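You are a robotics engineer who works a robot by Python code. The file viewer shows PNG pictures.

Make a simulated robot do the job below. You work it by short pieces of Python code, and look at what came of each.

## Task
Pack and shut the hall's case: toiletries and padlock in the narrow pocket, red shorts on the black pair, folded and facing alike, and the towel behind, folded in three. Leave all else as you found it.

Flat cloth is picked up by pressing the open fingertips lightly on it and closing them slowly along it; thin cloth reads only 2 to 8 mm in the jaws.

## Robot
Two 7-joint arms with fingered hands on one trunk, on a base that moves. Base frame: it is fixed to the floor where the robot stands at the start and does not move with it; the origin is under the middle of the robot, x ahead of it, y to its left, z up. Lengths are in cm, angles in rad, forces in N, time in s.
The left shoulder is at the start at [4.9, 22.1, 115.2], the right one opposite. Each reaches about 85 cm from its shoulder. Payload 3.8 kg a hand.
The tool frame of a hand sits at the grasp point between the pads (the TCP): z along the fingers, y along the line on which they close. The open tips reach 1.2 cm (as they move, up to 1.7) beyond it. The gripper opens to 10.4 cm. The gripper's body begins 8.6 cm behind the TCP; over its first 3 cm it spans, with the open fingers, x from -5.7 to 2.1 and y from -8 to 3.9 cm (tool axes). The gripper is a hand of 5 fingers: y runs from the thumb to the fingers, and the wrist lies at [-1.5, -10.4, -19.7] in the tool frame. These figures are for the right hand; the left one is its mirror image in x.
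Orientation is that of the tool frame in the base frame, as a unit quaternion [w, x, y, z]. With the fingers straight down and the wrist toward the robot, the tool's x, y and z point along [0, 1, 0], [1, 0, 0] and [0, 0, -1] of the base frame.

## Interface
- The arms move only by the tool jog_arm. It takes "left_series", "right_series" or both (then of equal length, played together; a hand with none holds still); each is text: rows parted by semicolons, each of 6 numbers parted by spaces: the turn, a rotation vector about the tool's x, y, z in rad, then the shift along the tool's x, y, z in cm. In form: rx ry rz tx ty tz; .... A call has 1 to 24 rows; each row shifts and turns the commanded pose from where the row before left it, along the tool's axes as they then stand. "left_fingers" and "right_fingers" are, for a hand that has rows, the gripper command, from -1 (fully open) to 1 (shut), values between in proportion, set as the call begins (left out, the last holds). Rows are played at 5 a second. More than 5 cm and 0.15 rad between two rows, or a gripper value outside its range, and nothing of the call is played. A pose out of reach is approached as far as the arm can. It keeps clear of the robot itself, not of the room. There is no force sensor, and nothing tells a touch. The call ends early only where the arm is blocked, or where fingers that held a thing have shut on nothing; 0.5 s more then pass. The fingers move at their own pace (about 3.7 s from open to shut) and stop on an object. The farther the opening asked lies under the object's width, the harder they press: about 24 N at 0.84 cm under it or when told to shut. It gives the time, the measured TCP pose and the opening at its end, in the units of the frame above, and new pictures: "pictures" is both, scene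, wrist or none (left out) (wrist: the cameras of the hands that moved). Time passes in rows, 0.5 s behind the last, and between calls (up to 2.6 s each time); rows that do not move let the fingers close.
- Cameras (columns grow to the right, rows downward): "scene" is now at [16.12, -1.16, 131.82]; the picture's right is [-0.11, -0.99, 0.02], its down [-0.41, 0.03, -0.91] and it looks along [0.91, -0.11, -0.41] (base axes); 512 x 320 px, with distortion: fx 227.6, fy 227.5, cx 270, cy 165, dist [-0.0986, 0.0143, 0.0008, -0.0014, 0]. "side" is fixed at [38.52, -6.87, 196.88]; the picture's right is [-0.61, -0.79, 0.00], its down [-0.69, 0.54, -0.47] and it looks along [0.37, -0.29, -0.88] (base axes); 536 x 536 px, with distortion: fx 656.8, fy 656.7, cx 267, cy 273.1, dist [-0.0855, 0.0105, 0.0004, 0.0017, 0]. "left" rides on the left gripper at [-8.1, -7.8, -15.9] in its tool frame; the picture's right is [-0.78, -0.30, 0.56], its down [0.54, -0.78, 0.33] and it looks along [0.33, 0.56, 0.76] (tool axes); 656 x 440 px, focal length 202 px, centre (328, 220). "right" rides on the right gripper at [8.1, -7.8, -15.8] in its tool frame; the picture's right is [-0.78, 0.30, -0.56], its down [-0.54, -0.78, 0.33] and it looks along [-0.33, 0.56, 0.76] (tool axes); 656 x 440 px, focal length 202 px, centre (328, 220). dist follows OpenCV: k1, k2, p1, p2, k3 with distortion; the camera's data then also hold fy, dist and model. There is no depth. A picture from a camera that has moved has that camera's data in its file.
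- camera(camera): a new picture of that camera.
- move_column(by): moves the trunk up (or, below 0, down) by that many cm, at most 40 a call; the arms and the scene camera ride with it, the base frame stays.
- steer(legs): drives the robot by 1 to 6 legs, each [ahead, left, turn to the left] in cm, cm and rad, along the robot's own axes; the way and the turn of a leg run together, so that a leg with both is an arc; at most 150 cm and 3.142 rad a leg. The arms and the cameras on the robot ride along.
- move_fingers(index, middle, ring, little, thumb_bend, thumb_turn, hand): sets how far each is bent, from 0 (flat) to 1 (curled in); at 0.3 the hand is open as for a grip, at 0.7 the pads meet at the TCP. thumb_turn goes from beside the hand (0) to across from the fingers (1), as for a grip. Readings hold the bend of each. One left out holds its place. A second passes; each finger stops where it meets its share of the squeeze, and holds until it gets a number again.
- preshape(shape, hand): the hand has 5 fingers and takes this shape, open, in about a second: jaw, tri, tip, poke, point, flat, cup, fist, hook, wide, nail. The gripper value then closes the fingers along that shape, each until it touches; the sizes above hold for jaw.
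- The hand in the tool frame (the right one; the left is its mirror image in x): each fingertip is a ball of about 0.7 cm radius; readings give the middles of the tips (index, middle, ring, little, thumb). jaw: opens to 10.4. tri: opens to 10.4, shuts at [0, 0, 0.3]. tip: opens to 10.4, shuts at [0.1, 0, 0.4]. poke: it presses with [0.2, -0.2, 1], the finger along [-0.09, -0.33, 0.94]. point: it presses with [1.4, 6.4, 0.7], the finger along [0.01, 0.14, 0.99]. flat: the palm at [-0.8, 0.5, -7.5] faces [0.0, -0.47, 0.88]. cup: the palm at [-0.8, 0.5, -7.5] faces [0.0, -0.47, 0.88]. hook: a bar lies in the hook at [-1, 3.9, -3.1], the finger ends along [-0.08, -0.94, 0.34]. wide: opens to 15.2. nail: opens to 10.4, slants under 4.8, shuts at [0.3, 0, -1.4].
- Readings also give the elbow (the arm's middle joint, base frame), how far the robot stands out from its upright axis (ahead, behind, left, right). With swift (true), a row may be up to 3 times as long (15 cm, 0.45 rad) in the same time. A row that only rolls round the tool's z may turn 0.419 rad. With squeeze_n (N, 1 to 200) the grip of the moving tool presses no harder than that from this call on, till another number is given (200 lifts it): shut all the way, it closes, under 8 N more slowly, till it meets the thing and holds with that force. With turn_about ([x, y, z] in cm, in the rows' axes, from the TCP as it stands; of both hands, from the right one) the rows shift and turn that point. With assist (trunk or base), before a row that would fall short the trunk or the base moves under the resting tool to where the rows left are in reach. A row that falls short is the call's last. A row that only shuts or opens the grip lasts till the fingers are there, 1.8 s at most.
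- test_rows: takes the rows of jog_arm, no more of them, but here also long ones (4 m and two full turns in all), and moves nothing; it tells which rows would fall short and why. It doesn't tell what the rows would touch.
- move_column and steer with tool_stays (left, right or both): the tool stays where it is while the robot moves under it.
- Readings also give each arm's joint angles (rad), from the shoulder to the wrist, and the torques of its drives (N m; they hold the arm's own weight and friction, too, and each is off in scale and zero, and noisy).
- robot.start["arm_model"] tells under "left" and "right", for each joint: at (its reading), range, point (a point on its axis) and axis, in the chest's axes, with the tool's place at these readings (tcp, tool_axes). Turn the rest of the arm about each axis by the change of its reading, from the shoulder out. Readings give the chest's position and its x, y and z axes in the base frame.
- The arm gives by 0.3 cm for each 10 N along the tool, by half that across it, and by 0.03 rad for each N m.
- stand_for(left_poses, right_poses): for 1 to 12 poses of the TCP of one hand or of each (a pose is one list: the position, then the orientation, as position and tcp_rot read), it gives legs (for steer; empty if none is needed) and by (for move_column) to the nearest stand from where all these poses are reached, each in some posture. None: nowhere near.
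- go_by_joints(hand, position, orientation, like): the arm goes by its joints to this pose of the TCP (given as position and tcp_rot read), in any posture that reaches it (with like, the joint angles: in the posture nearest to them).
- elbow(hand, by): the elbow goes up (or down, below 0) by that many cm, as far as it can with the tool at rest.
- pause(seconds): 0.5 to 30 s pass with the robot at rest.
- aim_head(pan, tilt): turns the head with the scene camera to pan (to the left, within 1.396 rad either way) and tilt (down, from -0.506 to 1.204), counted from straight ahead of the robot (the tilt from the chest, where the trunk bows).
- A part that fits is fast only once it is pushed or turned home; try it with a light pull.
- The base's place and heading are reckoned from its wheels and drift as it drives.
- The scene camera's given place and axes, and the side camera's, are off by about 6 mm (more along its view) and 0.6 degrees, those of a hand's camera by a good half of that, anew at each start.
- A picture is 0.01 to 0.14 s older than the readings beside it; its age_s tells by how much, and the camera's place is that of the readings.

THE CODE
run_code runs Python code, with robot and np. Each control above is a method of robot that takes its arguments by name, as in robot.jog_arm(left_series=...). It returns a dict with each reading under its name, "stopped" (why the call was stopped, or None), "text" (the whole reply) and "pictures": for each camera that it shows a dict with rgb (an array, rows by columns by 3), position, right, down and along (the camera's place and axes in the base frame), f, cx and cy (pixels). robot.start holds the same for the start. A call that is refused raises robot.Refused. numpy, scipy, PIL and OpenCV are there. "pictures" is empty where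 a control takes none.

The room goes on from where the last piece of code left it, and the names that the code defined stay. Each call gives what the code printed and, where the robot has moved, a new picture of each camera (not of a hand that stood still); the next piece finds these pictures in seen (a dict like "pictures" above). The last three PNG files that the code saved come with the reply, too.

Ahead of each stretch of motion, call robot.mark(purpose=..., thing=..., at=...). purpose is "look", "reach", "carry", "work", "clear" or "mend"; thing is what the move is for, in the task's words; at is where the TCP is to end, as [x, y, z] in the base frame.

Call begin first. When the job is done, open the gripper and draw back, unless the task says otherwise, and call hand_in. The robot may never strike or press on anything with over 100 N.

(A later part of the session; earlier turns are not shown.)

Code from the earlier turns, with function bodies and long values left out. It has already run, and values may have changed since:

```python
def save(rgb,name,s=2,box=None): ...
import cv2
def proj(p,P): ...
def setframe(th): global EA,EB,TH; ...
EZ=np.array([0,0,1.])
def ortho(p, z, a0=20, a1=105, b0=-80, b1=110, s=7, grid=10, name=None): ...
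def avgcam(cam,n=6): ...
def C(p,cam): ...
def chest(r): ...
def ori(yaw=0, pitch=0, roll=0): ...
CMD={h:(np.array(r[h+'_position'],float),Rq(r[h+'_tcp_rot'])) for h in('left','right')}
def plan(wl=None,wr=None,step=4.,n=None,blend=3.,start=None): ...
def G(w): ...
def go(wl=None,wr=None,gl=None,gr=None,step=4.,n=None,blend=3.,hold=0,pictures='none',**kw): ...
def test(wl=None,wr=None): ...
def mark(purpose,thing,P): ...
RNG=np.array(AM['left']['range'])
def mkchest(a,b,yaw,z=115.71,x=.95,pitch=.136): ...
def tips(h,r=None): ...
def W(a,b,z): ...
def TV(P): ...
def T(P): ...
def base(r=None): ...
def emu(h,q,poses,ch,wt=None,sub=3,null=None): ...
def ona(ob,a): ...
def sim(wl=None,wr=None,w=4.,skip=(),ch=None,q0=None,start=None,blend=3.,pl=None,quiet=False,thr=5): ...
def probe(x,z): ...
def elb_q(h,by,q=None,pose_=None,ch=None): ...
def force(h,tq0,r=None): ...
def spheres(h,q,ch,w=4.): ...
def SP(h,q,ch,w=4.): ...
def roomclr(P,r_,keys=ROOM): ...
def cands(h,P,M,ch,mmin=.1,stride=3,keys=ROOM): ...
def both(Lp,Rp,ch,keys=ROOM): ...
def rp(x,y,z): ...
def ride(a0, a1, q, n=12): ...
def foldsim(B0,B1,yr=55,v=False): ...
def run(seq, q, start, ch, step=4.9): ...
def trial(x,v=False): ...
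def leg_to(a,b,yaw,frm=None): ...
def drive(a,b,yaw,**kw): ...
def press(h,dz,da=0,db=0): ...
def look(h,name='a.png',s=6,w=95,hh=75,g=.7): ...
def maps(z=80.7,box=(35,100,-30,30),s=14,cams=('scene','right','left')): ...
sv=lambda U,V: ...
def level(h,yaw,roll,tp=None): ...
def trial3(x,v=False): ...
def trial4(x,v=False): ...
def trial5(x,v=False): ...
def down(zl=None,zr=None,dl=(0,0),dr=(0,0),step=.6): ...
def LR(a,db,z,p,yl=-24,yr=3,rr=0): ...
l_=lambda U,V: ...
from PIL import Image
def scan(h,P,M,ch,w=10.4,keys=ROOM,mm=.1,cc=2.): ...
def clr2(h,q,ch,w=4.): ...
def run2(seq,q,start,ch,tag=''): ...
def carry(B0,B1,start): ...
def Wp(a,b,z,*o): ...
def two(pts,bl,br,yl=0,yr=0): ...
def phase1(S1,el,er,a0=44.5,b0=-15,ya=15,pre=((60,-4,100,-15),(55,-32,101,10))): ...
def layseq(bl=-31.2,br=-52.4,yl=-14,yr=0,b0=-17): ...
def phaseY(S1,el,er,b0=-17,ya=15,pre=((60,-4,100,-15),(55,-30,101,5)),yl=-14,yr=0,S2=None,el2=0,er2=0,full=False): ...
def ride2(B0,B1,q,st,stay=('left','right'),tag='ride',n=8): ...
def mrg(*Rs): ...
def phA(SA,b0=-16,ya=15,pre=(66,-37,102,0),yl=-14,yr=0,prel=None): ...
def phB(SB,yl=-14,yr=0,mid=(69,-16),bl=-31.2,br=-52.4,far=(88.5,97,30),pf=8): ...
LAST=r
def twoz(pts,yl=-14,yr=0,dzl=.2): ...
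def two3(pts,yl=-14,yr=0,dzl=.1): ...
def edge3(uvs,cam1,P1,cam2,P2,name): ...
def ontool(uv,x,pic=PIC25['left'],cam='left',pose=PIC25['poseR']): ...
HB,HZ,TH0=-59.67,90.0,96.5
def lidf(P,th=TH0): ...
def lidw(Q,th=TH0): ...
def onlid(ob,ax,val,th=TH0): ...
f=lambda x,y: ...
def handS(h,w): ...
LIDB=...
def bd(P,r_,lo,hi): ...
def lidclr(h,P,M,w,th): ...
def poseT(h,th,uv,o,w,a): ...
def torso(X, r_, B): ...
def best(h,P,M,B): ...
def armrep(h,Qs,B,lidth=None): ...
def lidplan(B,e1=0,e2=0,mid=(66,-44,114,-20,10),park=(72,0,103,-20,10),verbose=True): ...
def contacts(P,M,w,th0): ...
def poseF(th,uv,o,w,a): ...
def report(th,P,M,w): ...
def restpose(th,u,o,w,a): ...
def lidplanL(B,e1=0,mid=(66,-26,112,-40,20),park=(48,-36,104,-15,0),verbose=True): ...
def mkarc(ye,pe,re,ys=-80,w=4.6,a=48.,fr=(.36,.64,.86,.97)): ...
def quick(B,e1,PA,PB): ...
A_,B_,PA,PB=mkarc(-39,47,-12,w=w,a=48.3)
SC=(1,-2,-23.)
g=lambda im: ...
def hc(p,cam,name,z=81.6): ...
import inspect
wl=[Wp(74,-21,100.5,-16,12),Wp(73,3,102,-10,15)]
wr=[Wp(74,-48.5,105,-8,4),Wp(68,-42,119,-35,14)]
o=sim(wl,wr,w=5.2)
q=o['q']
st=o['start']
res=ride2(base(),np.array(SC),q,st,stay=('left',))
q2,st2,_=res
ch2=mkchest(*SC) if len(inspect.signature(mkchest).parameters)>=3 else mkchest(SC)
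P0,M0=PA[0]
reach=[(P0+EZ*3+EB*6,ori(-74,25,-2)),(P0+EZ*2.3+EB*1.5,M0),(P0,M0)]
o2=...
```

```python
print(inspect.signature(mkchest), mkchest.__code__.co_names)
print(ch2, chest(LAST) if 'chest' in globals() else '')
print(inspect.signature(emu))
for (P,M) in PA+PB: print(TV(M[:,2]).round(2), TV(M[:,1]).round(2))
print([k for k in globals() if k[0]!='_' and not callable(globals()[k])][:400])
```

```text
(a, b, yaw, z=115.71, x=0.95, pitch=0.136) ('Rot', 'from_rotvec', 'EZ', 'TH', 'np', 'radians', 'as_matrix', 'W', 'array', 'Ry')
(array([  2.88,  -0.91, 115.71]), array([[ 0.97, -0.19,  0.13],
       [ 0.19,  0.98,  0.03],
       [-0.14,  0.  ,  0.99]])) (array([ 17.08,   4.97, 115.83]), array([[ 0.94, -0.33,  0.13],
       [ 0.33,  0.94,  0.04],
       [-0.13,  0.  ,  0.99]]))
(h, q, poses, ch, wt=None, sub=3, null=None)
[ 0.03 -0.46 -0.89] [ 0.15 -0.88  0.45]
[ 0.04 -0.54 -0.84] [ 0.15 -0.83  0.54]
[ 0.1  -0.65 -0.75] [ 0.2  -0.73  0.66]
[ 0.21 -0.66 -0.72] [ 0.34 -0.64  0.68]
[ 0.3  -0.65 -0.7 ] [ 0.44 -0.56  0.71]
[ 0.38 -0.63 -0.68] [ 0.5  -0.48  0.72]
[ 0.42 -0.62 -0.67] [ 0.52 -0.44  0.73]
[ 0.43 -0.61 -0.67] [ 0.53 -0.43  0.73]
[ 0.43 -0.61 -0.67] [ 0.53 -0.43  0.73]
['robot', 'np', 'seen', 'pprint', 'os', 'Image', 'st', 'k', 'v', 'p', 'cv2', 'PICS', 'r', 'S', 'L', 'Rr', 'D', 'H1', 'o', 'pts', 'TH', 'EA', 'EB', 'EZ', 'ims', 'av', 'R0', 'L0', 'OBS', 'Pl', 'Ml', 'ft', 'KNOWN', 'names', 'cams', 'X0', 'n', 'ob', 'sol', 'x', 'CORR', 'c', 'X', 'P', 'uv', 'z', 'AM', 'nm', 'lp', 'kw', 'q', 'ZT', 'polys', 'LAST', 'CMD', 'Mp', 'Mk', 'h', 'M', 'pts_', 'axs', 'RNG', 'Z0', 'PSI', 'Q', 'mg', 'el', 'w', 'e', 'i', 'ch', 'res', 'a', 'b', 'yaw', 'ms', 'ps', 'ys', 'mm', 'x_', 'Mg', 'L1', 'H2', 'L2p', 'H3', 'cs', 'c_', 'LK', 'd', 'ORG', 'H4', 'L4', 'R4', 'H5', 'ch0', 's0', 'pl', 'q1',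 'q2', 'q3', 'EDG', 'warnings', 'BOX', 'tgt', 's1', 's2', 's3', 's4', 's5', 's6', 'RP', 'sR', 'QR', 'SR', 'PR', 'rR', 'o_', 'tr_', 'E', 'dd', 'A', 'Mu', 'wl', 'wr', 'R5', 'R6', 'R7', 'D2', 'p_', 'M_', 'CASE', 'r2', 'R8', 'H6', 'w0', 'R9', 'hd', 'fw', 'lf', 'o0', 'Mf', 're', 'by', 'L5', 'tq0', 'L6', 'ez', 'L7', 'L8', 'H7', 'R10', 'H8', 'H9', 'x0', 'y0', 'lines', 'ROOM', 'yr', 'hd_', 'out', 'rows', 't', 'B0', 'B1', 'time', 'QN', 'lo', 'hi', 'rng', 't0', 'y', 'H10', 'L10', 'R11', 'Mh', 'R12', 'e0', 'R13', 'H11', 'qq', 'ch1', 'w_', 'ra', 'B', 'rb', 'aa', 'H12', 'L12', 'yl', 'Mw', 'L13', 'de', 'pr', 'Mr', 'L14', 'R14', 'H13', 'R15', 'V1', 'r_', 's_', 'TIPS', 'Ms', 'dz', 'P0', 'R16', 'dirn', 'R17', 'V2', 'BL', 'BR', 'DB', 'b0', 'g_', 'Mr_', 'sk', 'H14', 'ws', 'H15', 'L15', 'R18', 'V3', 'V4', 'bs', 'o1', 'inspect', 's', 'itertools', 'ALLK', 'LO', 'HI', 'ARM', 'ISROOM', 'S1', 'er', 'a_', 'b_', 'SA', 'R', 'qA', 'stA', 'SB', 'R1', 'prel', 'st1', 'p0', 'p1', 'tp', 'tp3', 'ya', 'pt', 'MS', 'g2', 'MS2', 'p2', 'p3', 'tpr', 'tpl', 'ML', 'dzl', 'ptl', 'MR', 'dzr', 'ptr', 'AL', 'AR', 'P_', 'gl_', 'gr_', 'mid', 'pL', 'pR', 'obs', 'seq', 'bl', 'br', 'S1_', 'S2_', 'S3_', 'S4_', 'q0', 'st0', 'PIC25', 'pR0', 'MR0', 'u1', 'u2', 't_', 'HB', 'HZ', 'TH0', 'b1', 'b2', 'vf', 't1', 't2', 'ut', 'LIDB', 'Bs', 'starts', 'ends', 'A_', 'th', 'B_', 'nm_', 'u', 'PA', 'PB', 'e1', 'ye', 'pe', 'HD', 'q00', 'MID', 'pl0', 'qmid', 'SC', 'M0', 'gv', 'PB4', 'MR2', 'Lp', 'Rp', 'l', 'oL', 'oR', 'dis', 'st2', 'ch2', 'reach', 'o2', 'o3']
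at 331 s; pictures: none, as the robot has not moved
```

```python
def trial(by,dz=0,SCx=SC,quiet=True,PAx=None,PBx=None):
    PAx=PAx or PA; PBx=PBx or PB
    q2_,st2_,inf=ride2(base(),np.array(SCx),q,st,stay=('left',))
    chx=mkchest(*SCx,z=115.71+dz)
    st3={h:(st2_[h][0]+EZ*dz,st2_[h][1]) for h in st2_}
    qq=dict(q2_)
    if by:
        e=elb_q('right',by,q=q2_['right'],pose_=st3['right'],ch=chx); qq['right']=e if isinstance(e,np.ndarray) else e[0]
    pl=plan(None,reach+PAx[1:]+PBx,start=st3)
    Q=emu('right',qq['right'],pl['right'],chx)
    Q=np.array([t[0] for t in Q]) if not isinstance(Q,np.ndarray) else Q
    m=np.minimum(Q-RNG[:,0],RNG[:,1]-Q)
    i,j=np.unravel_index(m.argmin(),m.shape)
    return round(float(m.min()),2),int(j)+1,int(i),len(Q),Q[-1].round(2),inf
pl=plan(None,reach,start=st2); print(type(pl['right']),len(pl['right']))
e_=emu('right',q2['right'],pl['right'],ch2); print(type(e_),type(e_[0]),len(e_[0]))
for dz in (-10,-5,0,5,10):
    for by in (0,2,4,6):
        print(dz,by,trial(by,dz)[:5])
```

```text
<class 'list'> 7
<class 'list'> <class 'tuple'> 2
-10 0 (0.01, 6, 26, 27, array([ 1.98,  0.13, -1.98,  1.87,  0.49, -2.  ,  1.96]))
-10 2 (0.07, 6, 26, 27, array([ 2.09,  0.07, -2.08,  1.87,  0.63, -1.94,  2.06]))
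-10 4 (0.11, 6, 26, 27, array([ 2.16,  0.03, -2.13,  1.87,  0.71, -1.89,  2.12]))
-10 6 (0.22, 6, 26, 27, array([ 2.29, -0.06, -2.23,  1.87,  0.87, -1.79,  2.23]))
-5 0 (0.0, 6, 25, 26, array([ 1.87,  0.1 , -2.04,  1.83,  0.41, -2.  ,  2.01]))
-5 2 (0.06, 6, 25, 26, array([ 1.98,  0.04, -2.13,  1.83,  0.56, -1.95,  2.12]))
-5 4 (0.1, 6, 25, 26, array([ 2.04, -0.  , -2.19,  1.83,  0.64, -1.91,  2.18]))
-5 6 (0.19, 6, 25, 26, array([ 2.16, -0.1 , -2.29,  1.83,  0.8 , -1.82,  2.3 ]))
0 0 (0.01, 6, 24, 26, array([ 1.76,  0.07, -2.1 ,  1.75,  0.35, -1.99,  2.07]))
0 2 (0.06, 6, 25, 26, array([ 1.86,  0.  , -2.19,  1.75,  0.49, -1.95,  2.18]))
0 4 (0.09, 6, 25, 26, array([ 1.92, -0.04, -2.25,  1.75,  0.57, -1.92,  2.24]))
0 6 (0.17, 6, 25, 26, array([ 2.03, -0.14, -2.34,  1.75,  0.73, -1.84,  2.35]))
5 0 (0.02, 6, 20, 26, array([ 1.65,  0.03, -2.16,  1.65,  0.28, -1.97,  2.12]))
5 2 (0.06, 6, 21, 26, array([ 1.74, -0.04, -2.25,  1.65,  0.42, -1.94,  2.22]))
5 4 (0.1, 6, 22, 26, array([ 1.79, -0.08, -2.3 ,  1.65,  0.51, -1.91,  2.28]))
5 6 (0.16, 3, 25, 26, array([ 1.89, -0.18, -2.4 ,  1.65,  0.67, -1.84,  2.39]))
10 0 (0.02, 6, 18, 26, array([ 1.53, -0.01, -2.2 ,  1.53,  0.22, -1.93,  2.16]))
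10 2 (0.07, 6, 19, 26, array([ 1.61, -0.08, -2.3 ,  1.53,  0.37, -1.91,  2.26]))
10 4 (0.1, 6, 20, 26, array([ 1.66, -0.12, -2.36,  1.53,  0.45, -1.88,  2.31]))
10 6 (0.1, 3, 25, 26, array([ 1.75, -0.22, -2.46,  1.53,  0.61, -1.82,  2.41]))
at 331 s; pictures: none, as the robot has not moved
```

```python
mark('reach','lid of the case',PA[0][0])
r=go(wl,wr,gl=-1,gr=G(5.2),step=4.0)
ps={c:avgcam(c,6) for c in ('scene','side','right')}
save(g(ps['scene']['rgb']),'sc.png',4,(220,70,500,310))
save(g(ps['right']['rgb']),'r.png',2)
```

```text
t 334.0 stopped None
  left tcp [ 72.96   3.   101.95] err [-0.04  0.   -0.05] 0.003 w 9.65 elbow [ 45.49  37.2  114.49] q [ 1.59  1.22 -1.35  2.23  0.79 -1.27  1.17] tq [ 8.65 -0.01  4.41  1.2  -0.88  0.23  0.03]
  right tcp [ 68.   -42.01 119.01] err [ 0.   -0.01  0.01] 0.003 w 5.06 elbow [ 28.61 -51.74 125.5 ] q [ 2.2   0.83 -1.6   1.71  1.11 -1.53  1.17] tq [19.16 -3.44  6.8  -2.4  -1.33  0.33 -0.07]
at 344 s; pictures: scene, right, left, side, sc.png, r.png
```

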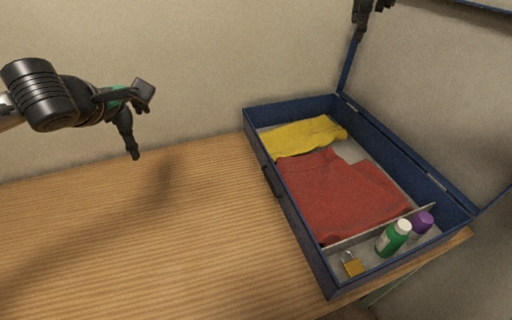

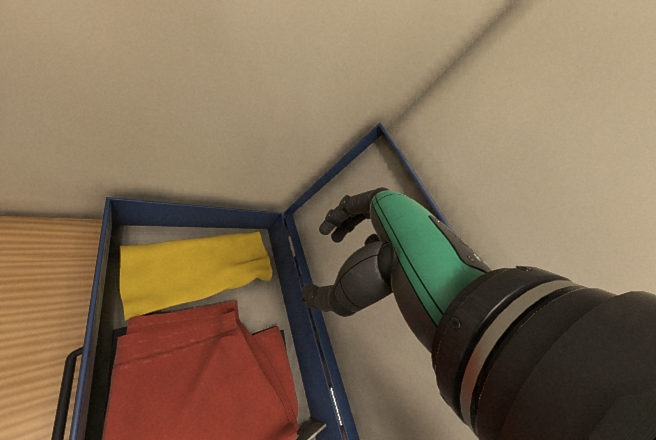

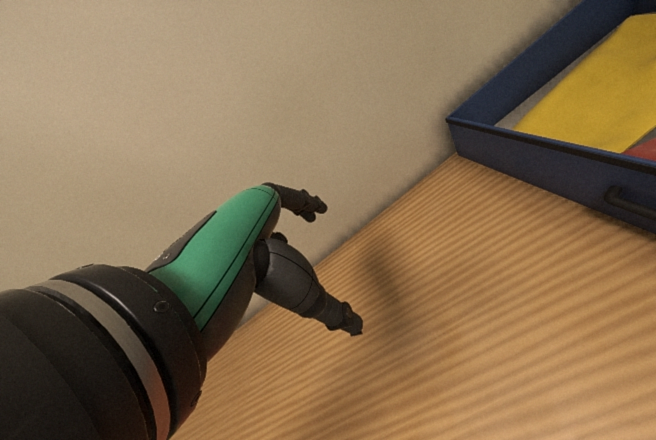

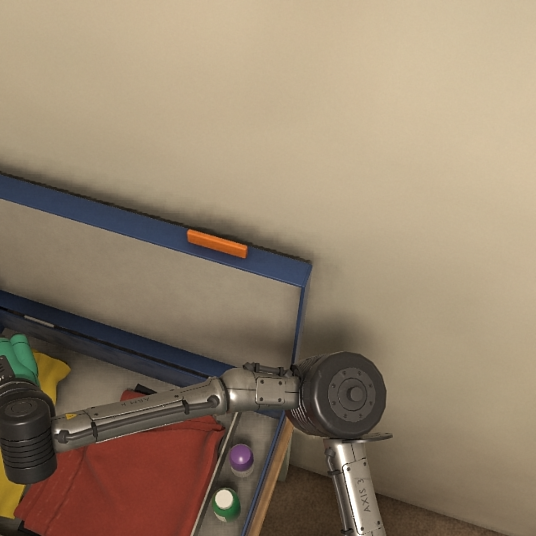

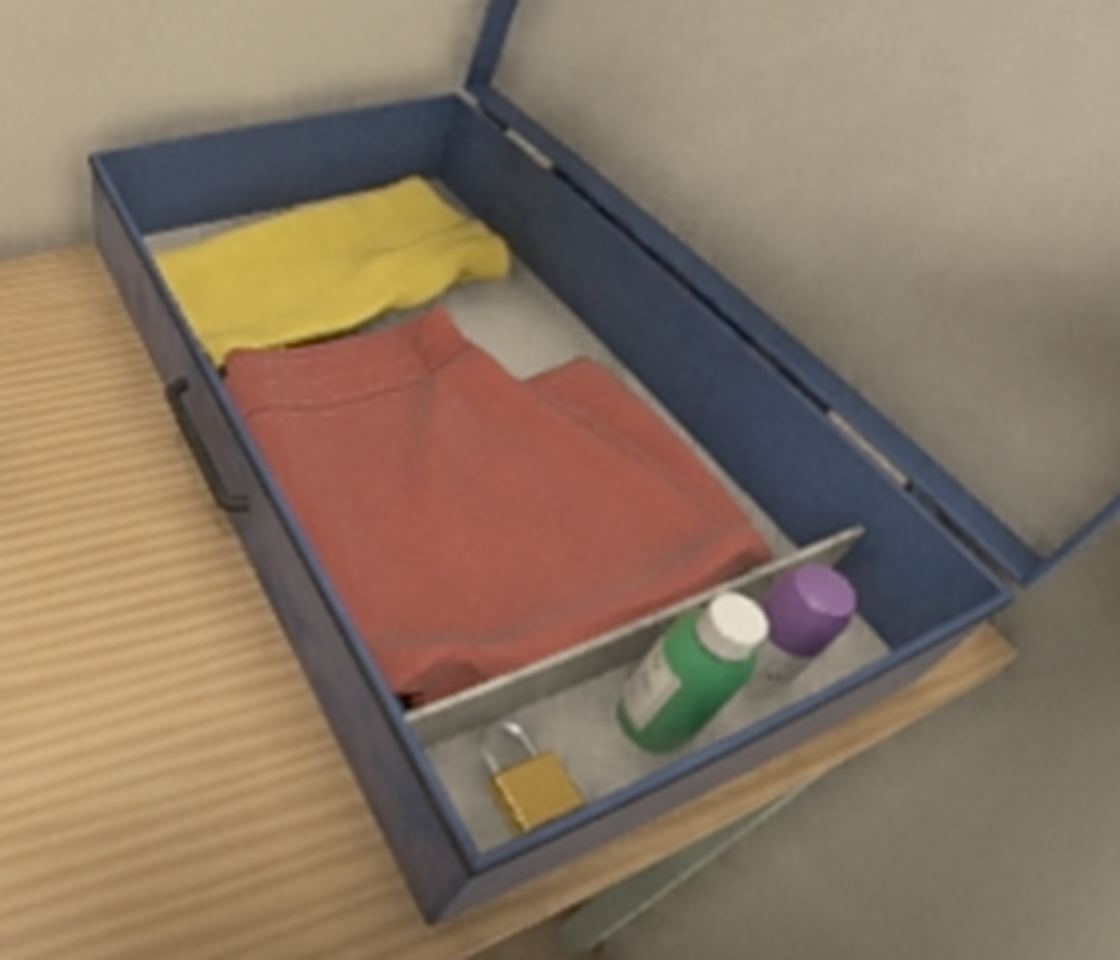

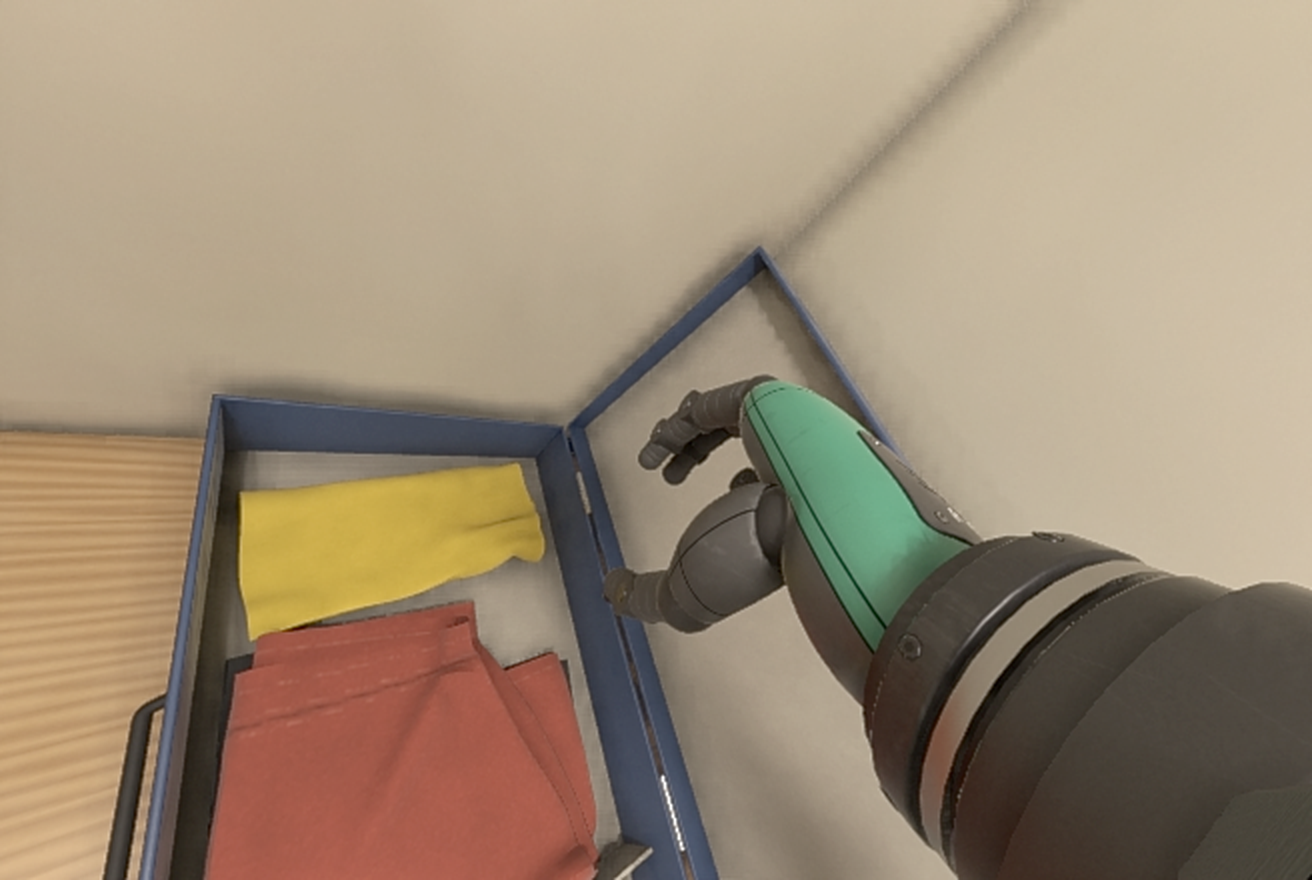

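```python
oR=ortho(C(ps['right'],'right'),82.0,34,96,-62,-22,s=14,grid=5,name='or.png')
q={h:np.array(LAST[h+'_joint angles']) for h in ('left','right')}
st={h:CMD[h] for h in CMD}
print(ride2(base(),np.array(SC),q,st,stay=('left',))[2])
for by in (0,3,5): print(by,trial(by)[:5])
print(LAST['text'])
```

```text
{'mg': (0.36, 'ride', 'l', 4), 'rc': (5.1, 'ride', 'l', ('el', 'door')), 'aa': (99,)}
0 (0.02, 6, 25, 26, array([ 1.77,  0.06, -2.12,  1.75,  0.37, -1.99,  2.08]))
3 (0.09, 6, 25, 26, array([ 1.92, -0.04, -2.25,  1.75,  0.57, -1.92,  2.24]))
5 (0.17, 6, 25, 26, array([ 2.03, -0.14, -2.34,  1.75,  0.73, -1.84,  2.35]))
clock: 334.0
left_position: [58.73, 43.39, 101.95]
left_tcp_rot: [0.071, 0.538, 0.833, 0.11]
left_grip_width: 9.65
left_shape: tri
left_bend: [0.31, 0.3, 0.95, 0.96, 0.33, 0.98]
left_fingertips: [[-0.93, 5.82, 0.31], [0.93, 5.89, 0.42], [2.51, -0.75, -5.63], [3.6, -0.82, -6.2], [0.07, -5.91, 0.23]]
left_joint angles: [1.593, 1.222, -1.353, 2.225, 0.791, -1.274, 1.171]
left_joint torques: [8.65, -0.01, 4.41, 1.2, -0.88, 0.23, 0.03]
left_elbow: [16.81, 56.31, 114.49]
right_position: [79.86, 3.34, 119.01]
right_tcp_rot: [0.086, 0.708, 0.695, 0.086]
right_grip_width: 5.06
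right_shape: tri
right_bend: [0.5, 0.5, 0.95, 0.96, 0.5, 1.0]
right_fingertips: [[0.88, 3.29, 0.36], [-0.71, 3.35, 0.33], [-2.57, -0.68, -5.58], [-3.55, -0.74, -6.21], [-0.08, -3.41, 0.32]]
right_joint angles: [2.196, 0.834, -1.599, 1.709, 1.114, -1.527, 1.171]
right_joint torques: [19.16, -3.44, 6.8, -2.4, -1.33, 0.33, -0.07]
right_elbow: [52.7, -26.8, 125.5]
left joints allow a turn about the tool's z of: [3.84, -1.92]
right joints allow a turn about the tool's z of: [1.745, -2.443]
trunk travel left (down, up): [-23.1, 22.5]
robot x, y, heading: [16.27, 4.57, 0.336]
stands out: [65.0, 35.0, 55.0, 48.0]
chest position: [17.05, 4.97, 115.82]
chest axes: [[0.9359, 0.3259, -0.134], [-0.3289, 0.9444, -0.0001], [0.1266, 0.0442, 0.991]]
head pan, tilt: [-0.101, 0.649]
at 344 s; pictures: or.png
```

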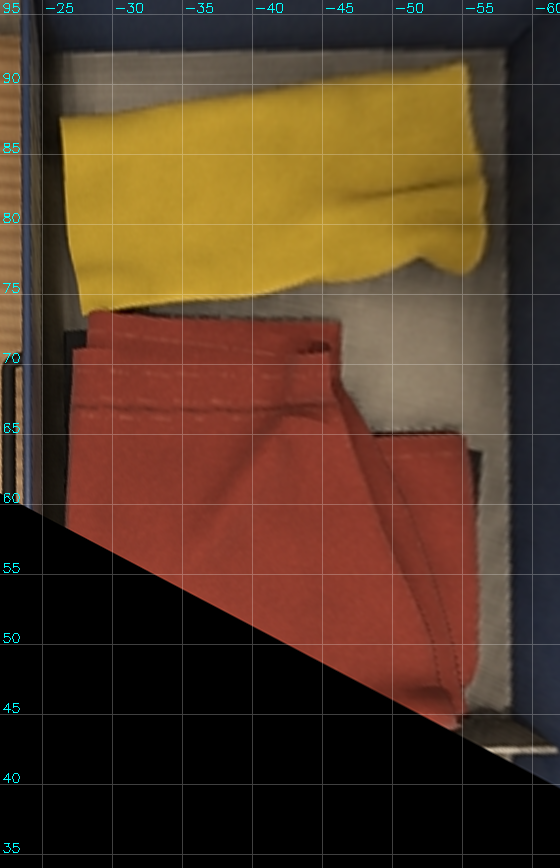

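```python
mark('reach','lid of the case',PA[0][0])
r=drive(*SC,tool_stays='left')
print(base()); print(LAST['text'])
print({h:T(CMD[h][0]).round(2) for h in CMD})
```

```text
t 348.8 stopped None
  left tcp [ 72.92   3.13 101.97] err [0. 0. 0.] 0.0 w 9.65 elbow [ 38.4   33.19 114.32] q [ 1.59  1.1  -1.35  1.71  0.83 -1.11  0.96] tq [10.72  0.08  4.7   2.   -0.78  0.4   0.01]
  right tcp [ 47.31 -45.52 119.03] err [0. 0. 0.] 0.0 w 5.06 elbow [  6.97 -49.66 125.6 ] q [ 2.19  0.83 -1.6   1.71  1.11 -1.53  1.17] tq [18.52 -3.24  6.86 -2.46 -1.25  0.4  -0.09]
base [  1.28  -1.85 -23.16] [71.0, 37.0, 54.0, 48.0] [2.77, -0.78, 115.9]
[  1.28  -1.85 -23.16]
clock: 348.8
left_position: [58.63, 43.47, 101.97]
left_tcp_rot: [0.071, 0.54, 0.832, 0.109]
left_grip_width: 9.65
left_shape: tri
left_bend: [0.31, 0.3, 0.95, 0.96, 0.33, 0.98]
left_fingertips: [[-0.93, 5.82, 0.31], [0.93, 5.89, 0.42], [2.51, -0.75, -5.63], [3.6, -0.82, -6.2], [0.07, -5.91, 0.23]]
left_joint angles: [1.593, 1.1, -1.351, 1.712, 0.827, -1.107, 0.962]
left_joint torques: [10.72, 0.08, 4.7, 2.0, -0.78, 0.4, 0.01]
left_elbow: [13.19, 49.01, 114.32]
right_position: [64.7, -11.17, 119.03]
right_tcp_rot: [0.091, 0.755, 0.644, 0.079]
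right_grip_width: 5.06
right_shape: tri
right_bend: [0.5, 0.5, 0.95, 0.96, 0.5, 1.0]
right_fingertips: [[0.88, 3.29, 0.36], [-0.71, 3.35, 0.33], [-2.57, -0.68, -5.58], [-3.55, -0.74, -6.21], [-0.08, -3.41, 0.32]]
right_joint angles: [2.194, 0.833, -1.599, 1.709, 1.114, -1.529, 1.171]
right_joint torques: [18.52, -3.24, 6.86, -2.46, -1.25, 0.4, -0.09]
right_elbow: [33.61, -37.21, 125.6]
trunk travel left (down, up): [-23.1, 22.5]
robot x, y, heading: [2.1, -0.81, 0.191]
stands out: [71.0, 37.0, 54.0, 48.0]
chest position: [2.77, -0.78, 115.9]
chest axes: [[0.9725, 0.1912, -0.1333], [-0.1929, 0.9812, 0.0001], [0.1308, 0.0257, 0.9911]]
head pan, tilt: [-0.101, 0.649]
{'left': array([ 72.92,   3.13, 101.97]), 'right': array([ 47.31, -45.52, 119.03])}
at 349 s; pictures: scene, right, side
```

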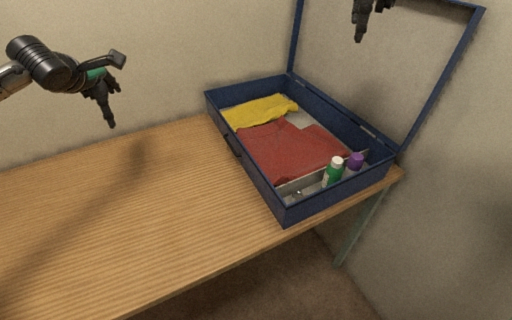

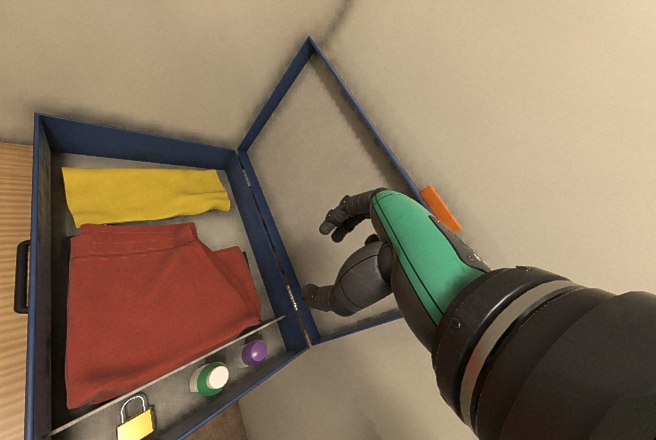

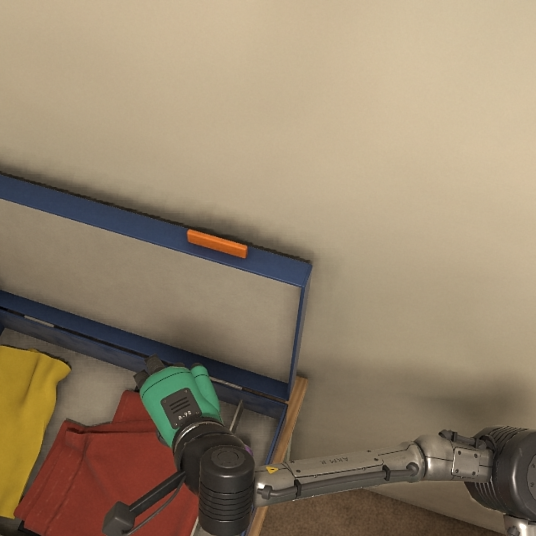

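```python
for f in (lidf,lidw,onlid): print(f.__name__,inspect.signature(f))
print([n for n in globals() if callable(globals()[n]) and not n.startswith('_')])
print(LIDB, HB,HZ,TH0)
```

```text
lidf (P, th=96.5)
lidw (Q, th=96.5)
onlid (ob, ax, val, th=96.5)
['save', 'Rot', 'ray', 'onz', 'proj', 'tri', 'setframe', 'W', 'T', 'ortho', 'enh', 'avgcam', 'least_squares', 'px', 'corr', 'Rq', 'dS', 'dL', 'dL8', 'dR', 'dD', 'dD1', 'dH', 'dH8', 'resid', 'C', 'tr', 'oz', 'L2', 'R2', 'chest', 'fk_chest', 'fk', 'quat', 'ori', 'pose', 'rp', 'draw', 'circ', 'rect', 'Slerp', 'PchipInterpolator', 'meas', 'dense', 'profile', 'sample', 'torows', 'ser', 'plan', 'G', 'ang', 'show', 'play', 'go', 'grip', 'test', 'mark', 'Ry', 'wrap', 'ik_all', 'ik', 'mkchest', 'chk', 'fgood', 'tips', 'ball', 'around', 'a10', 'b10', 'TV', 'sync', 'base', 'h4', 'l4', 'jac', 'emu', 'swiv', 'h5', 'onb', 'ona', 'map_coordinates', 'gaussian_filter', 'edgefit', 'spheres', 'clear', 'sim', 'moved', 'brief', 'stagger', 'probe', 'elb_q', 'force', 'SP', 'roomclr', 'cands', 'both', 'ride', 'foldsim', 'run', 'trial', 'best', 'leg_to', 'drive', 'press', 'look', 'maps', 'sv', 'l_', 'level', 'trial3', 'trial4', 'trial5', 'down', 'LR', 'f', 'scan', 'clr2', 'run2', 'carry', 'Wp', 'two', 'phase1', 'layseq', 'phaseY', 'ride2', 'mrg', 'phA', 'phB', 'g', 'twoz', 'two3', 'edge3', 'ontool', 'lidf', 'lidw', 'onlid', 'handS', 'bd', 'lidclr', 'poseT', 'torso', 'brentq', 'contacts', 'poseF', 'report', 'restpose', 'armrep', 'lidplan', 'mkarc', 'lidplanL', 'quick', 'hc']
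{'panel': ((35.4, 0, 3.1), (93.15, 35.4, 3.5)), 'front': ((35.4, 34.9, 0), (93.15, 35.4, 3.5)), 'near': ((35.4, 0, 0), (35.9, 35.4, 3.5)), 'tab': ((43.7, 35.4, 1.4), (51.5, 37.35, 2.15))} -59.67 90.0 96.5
at 349 s; pictures: none, as the robot has not moved
```

```python
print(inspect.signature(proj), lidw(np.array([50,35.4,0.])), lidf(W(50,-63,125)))
def overlay(p,cam,th,name,s=2,box=None,gam=True):
    pc=C(p,cam)
    im=g(p['rgb']) if gam else p['rgb']
    im=np.ascontiguousarray(np.clip(im,0,255).astype(np.uint8))
    if box is None: box=(0,0,im.shape[1],im.shape[0])
    im=cv2.resize(im[box[1]:box[3],box[0]:box[2]],None,fx=s,fy=s,interpolation=cv2.INTER_CUBIC)
    def pl_(Ps,col):
        for A_1,B_1 in zip(Ps[:-1],Ps[1:]):
            for t_1 in np.linspace(0,1,max(2,int(np.linalg.norm(B_1-A_1)/0.8))):
                X_=A_1+(B_1-A_1)*t_1
                if (X_-pc['position'])@np.array(pc['along'])<2: continue
                u_=np.array(proj(pc,X_)).ravel()[:2]
                cv2.circle(im,(int(round((u_[0]-box[0]+.5)*s-.5)),int(round((u_[1]-box[1]+.5)*s-.5))),1,col,-1)
    def LW(a,u,v):
        X_=np.array(lidw(np.array([a,u,v]),th)).ravel()
        return X_ if LIDW_BASE else W(*X_)
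    pl_([W(35.4,-24.3,89.5),W(93.15,-24.3,89.5),W(93.15,-59.6,89.5),W(35.4,-59.6,89.5),W(35.4,-24.3,89.5)],(0,255,0))
    for v in (0,3.5): pl_([LW(35.4,0,v),LW(35.4,35.4,v),LW(93.15,35.4,v),LW(93.15,0,v)],(255,0,255))
    for v in (1.4,2.15): pl_([LW(43.7,35.4,v),LW(43.7,37.35,v),LW(51.5,37.35,v),LW(51.5,35.4,v)],(0,255,255))
    Image.fromarray(im).save(name)
X_=np.array(lidw(np.array([50,35.4,0.]))).ravel()
LIDW_BASE=abs(X_[0]-50)>1e-3
print(LIDW_BASE)
ps={c:avgcam(c,6) for c in ('scene','side','right')}
overlay(ps['right'],'right',96.5,'r.png',2)
overlay(ps['side'],'side',96.5,'s.png',4,(100,180,360,420))
overlay(ps['scene'],'scene',96.5,'sc.png',4,(190,0,500,240))
```

```text
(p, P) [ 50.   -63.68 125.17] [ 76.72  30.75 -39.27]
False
at 360 s; pictures: r.png, s.png, sc.png
```

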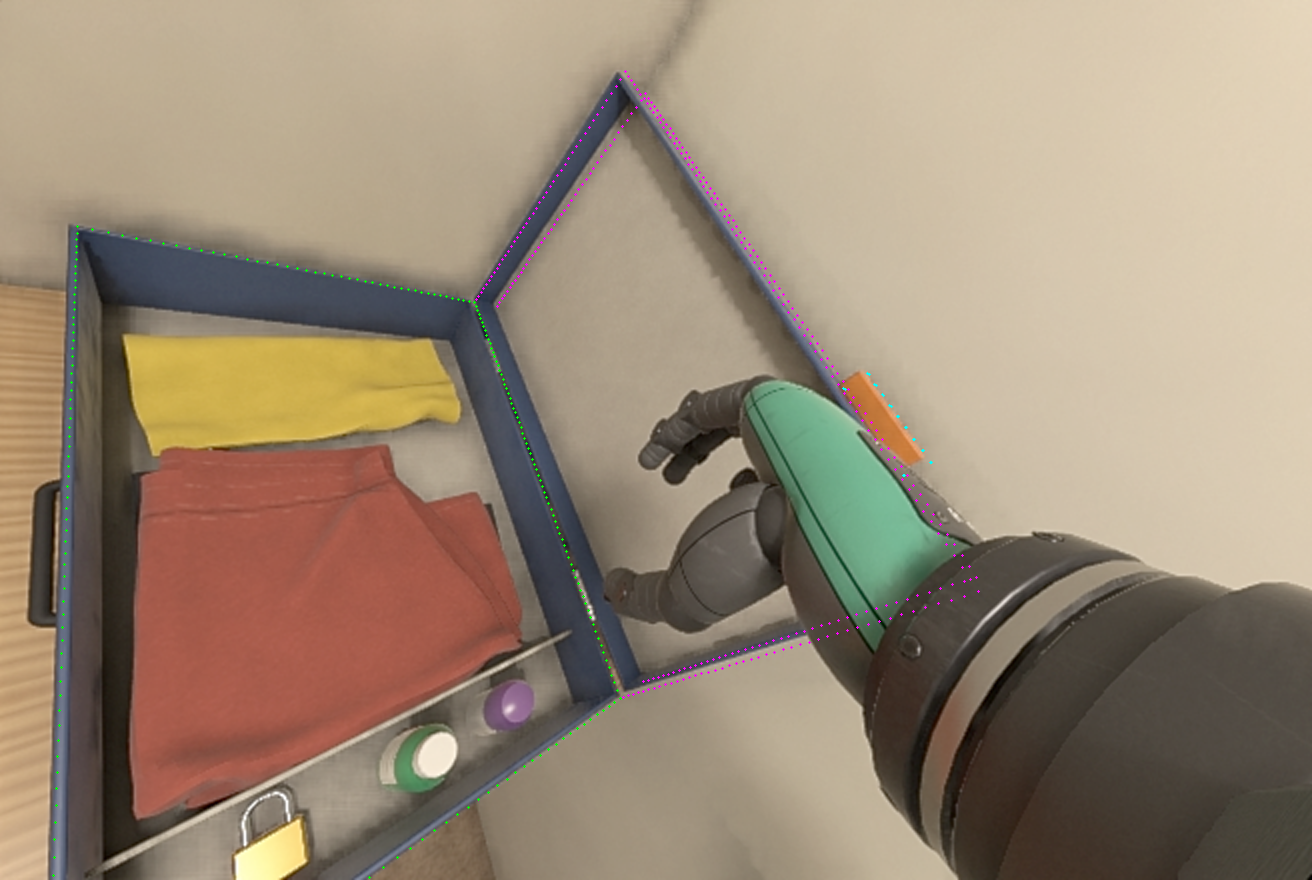

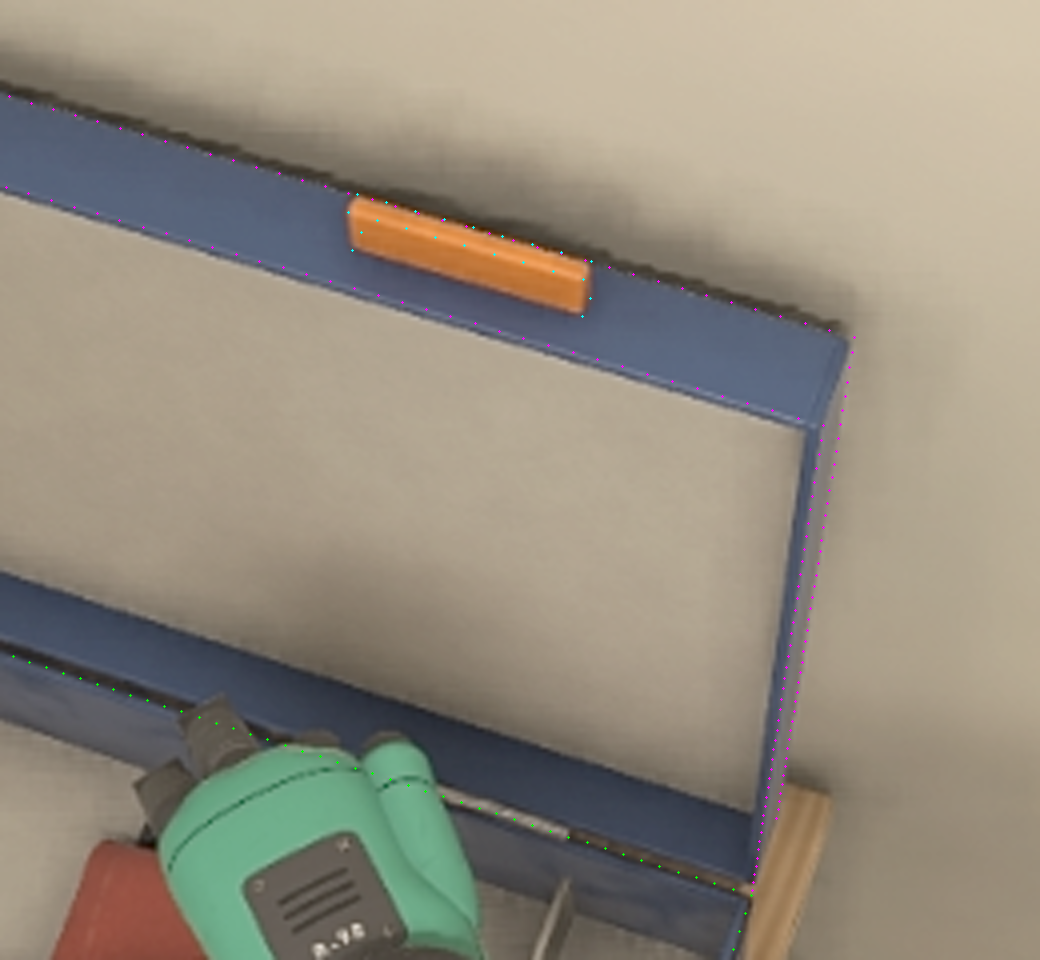

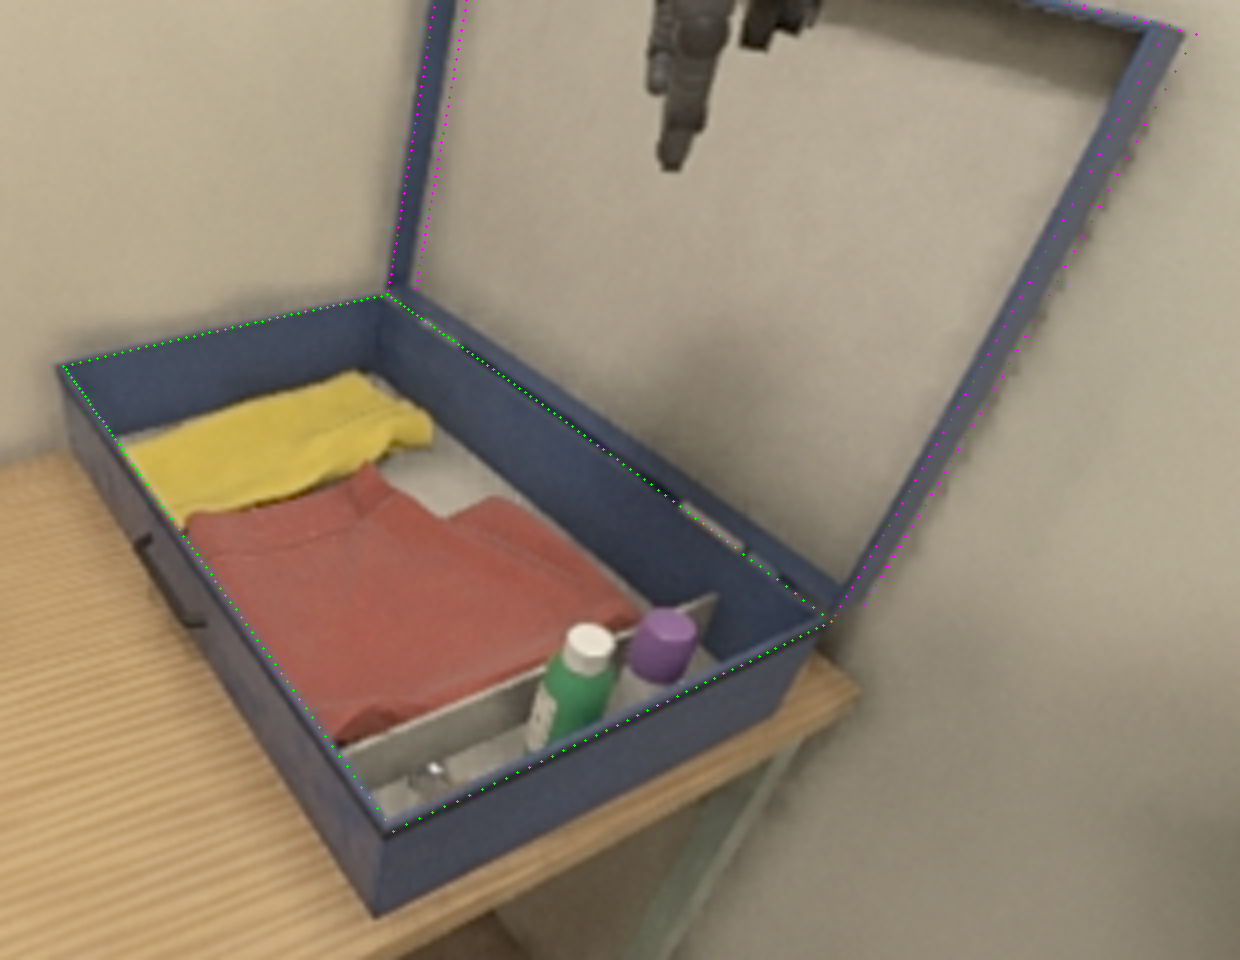

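```python
overlay(ps['right'],'right',96.5,'r.png',10,(400,170,490,250))
overlay(ps['right'],'right',96.5,'r2.png',10,(270,320,360,380))
overlay(ps['right'],'right',96.5,'r3.png',10,(15,95,105,165))
OFF=EB*0.45
sh=lambda L_:[(P+OFF,M) for P,M in L_]
test(None,sh(reach+PA[1:]+PB))
```

```text
every row is in reach
right fingertips at the last pose, as now bent (base frame): [[57.6, 8.7, 94.9], [57.2, 7.0, 95.1], [49.9, 7.2, 96.4], [49.2, 6.3, 96.9], [52.8, 8.2, 90.1]]
at 363 s; pictures: scene, side, r.png, r2.png, r3.png
```

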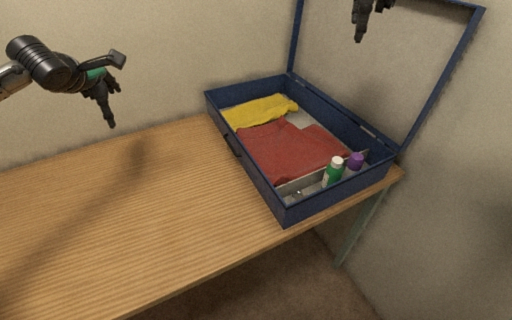

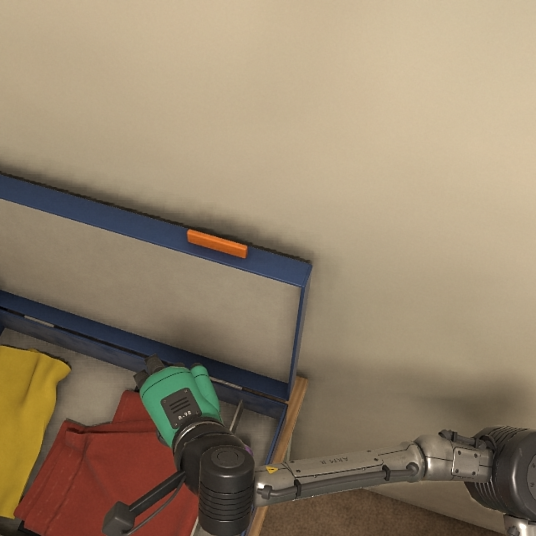

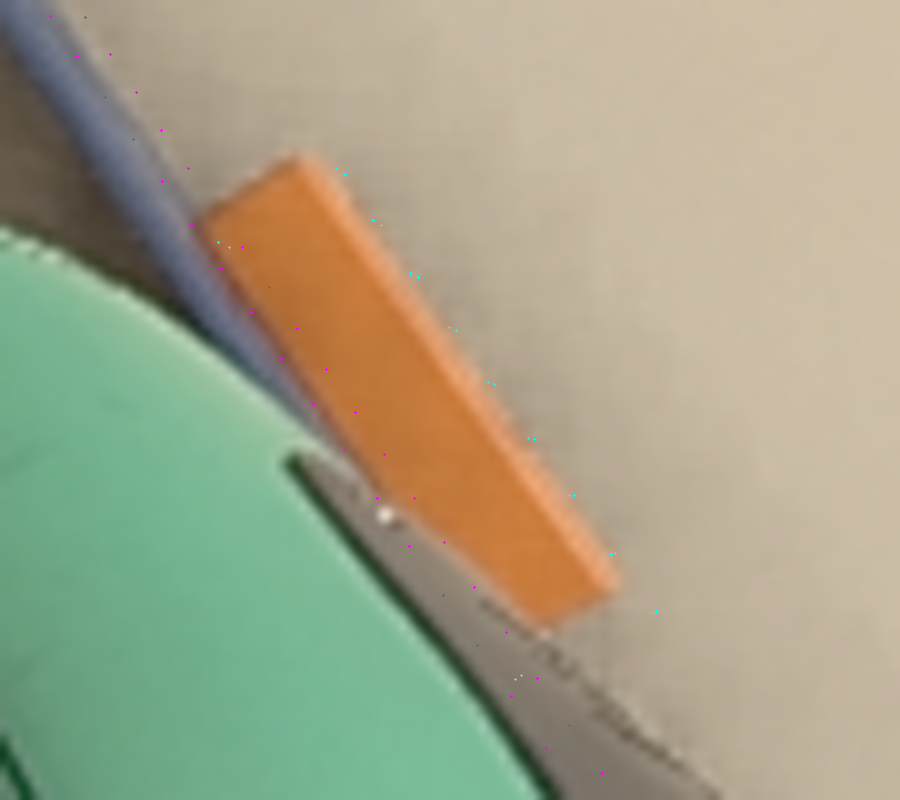

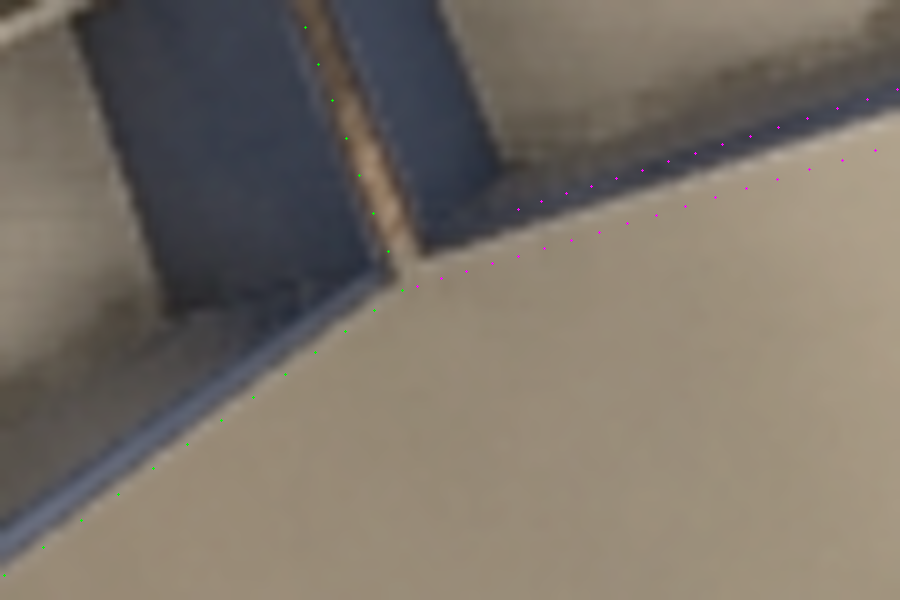

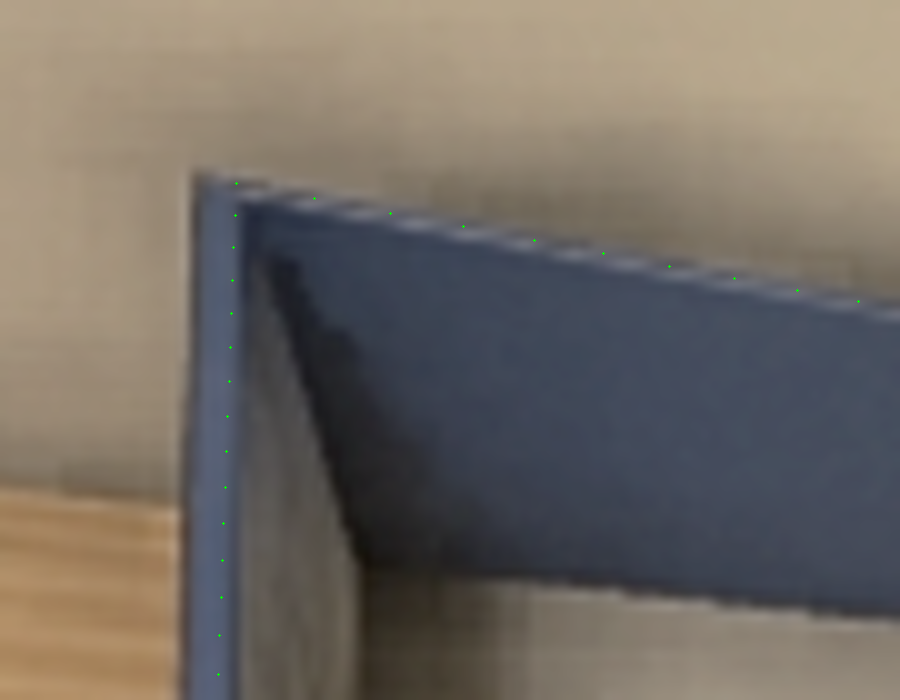

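```python
OFF=EB*0.3+EA*0.3
w1=sh(reach[:2])
o=sim(None,w1,w=5.2,thr=4)
mark('reach','lid of the case',PA[0][0]+OFF)
r=go(None,w1,step=3.2)
ps={c:avgcam(c,6) for c in ('scene','side','right')}
overlay(ps['right'],'right',96.5,'r.png',6,(240,150,440,350))
overlay(ps['side'],'side',96.5,'s.png',6,(140,170,300,330))
print(T(np.array(tips('right'))).round(1) if False else tips('right'))
```

```text
right n 10 margin 0.30 j6@6 end q [ 2.25  0.52 -1.78  1.01  0.81 -1.68  1.22] elbow [ 13.46 -44.24 128.8 ] {'wallR': (3.2, 'tip', 9), 'lid': (2.3, 'tip', 9)}
arm-arm (27.2, 'sh', 'sh', 0)
t 365.5 stopped None
  right tcp [ 48.08 -62.1  127.08] err [-0.01 -0.08  0.04] 0.003 w 5.09 elbow [ 13.49 -44.27 128.6 ] q [ 2.25  0.53 -1.76  1.01  0.79 -1.68  1.22] tq [21.93 -3.42  4.98 -2.12 -1.51  0.29 -0.08]
[[ 77.41 -26.11 128.22]
 [ 76.27 -27.22 128.35]
 [ 70.77 -23.74 131.85]
 [ 69.83 -24.13 132.43]
 [ 72.55 -22.46 125.24]]
at 375 s; pictures: scene, right, side, r.png, s.png
```

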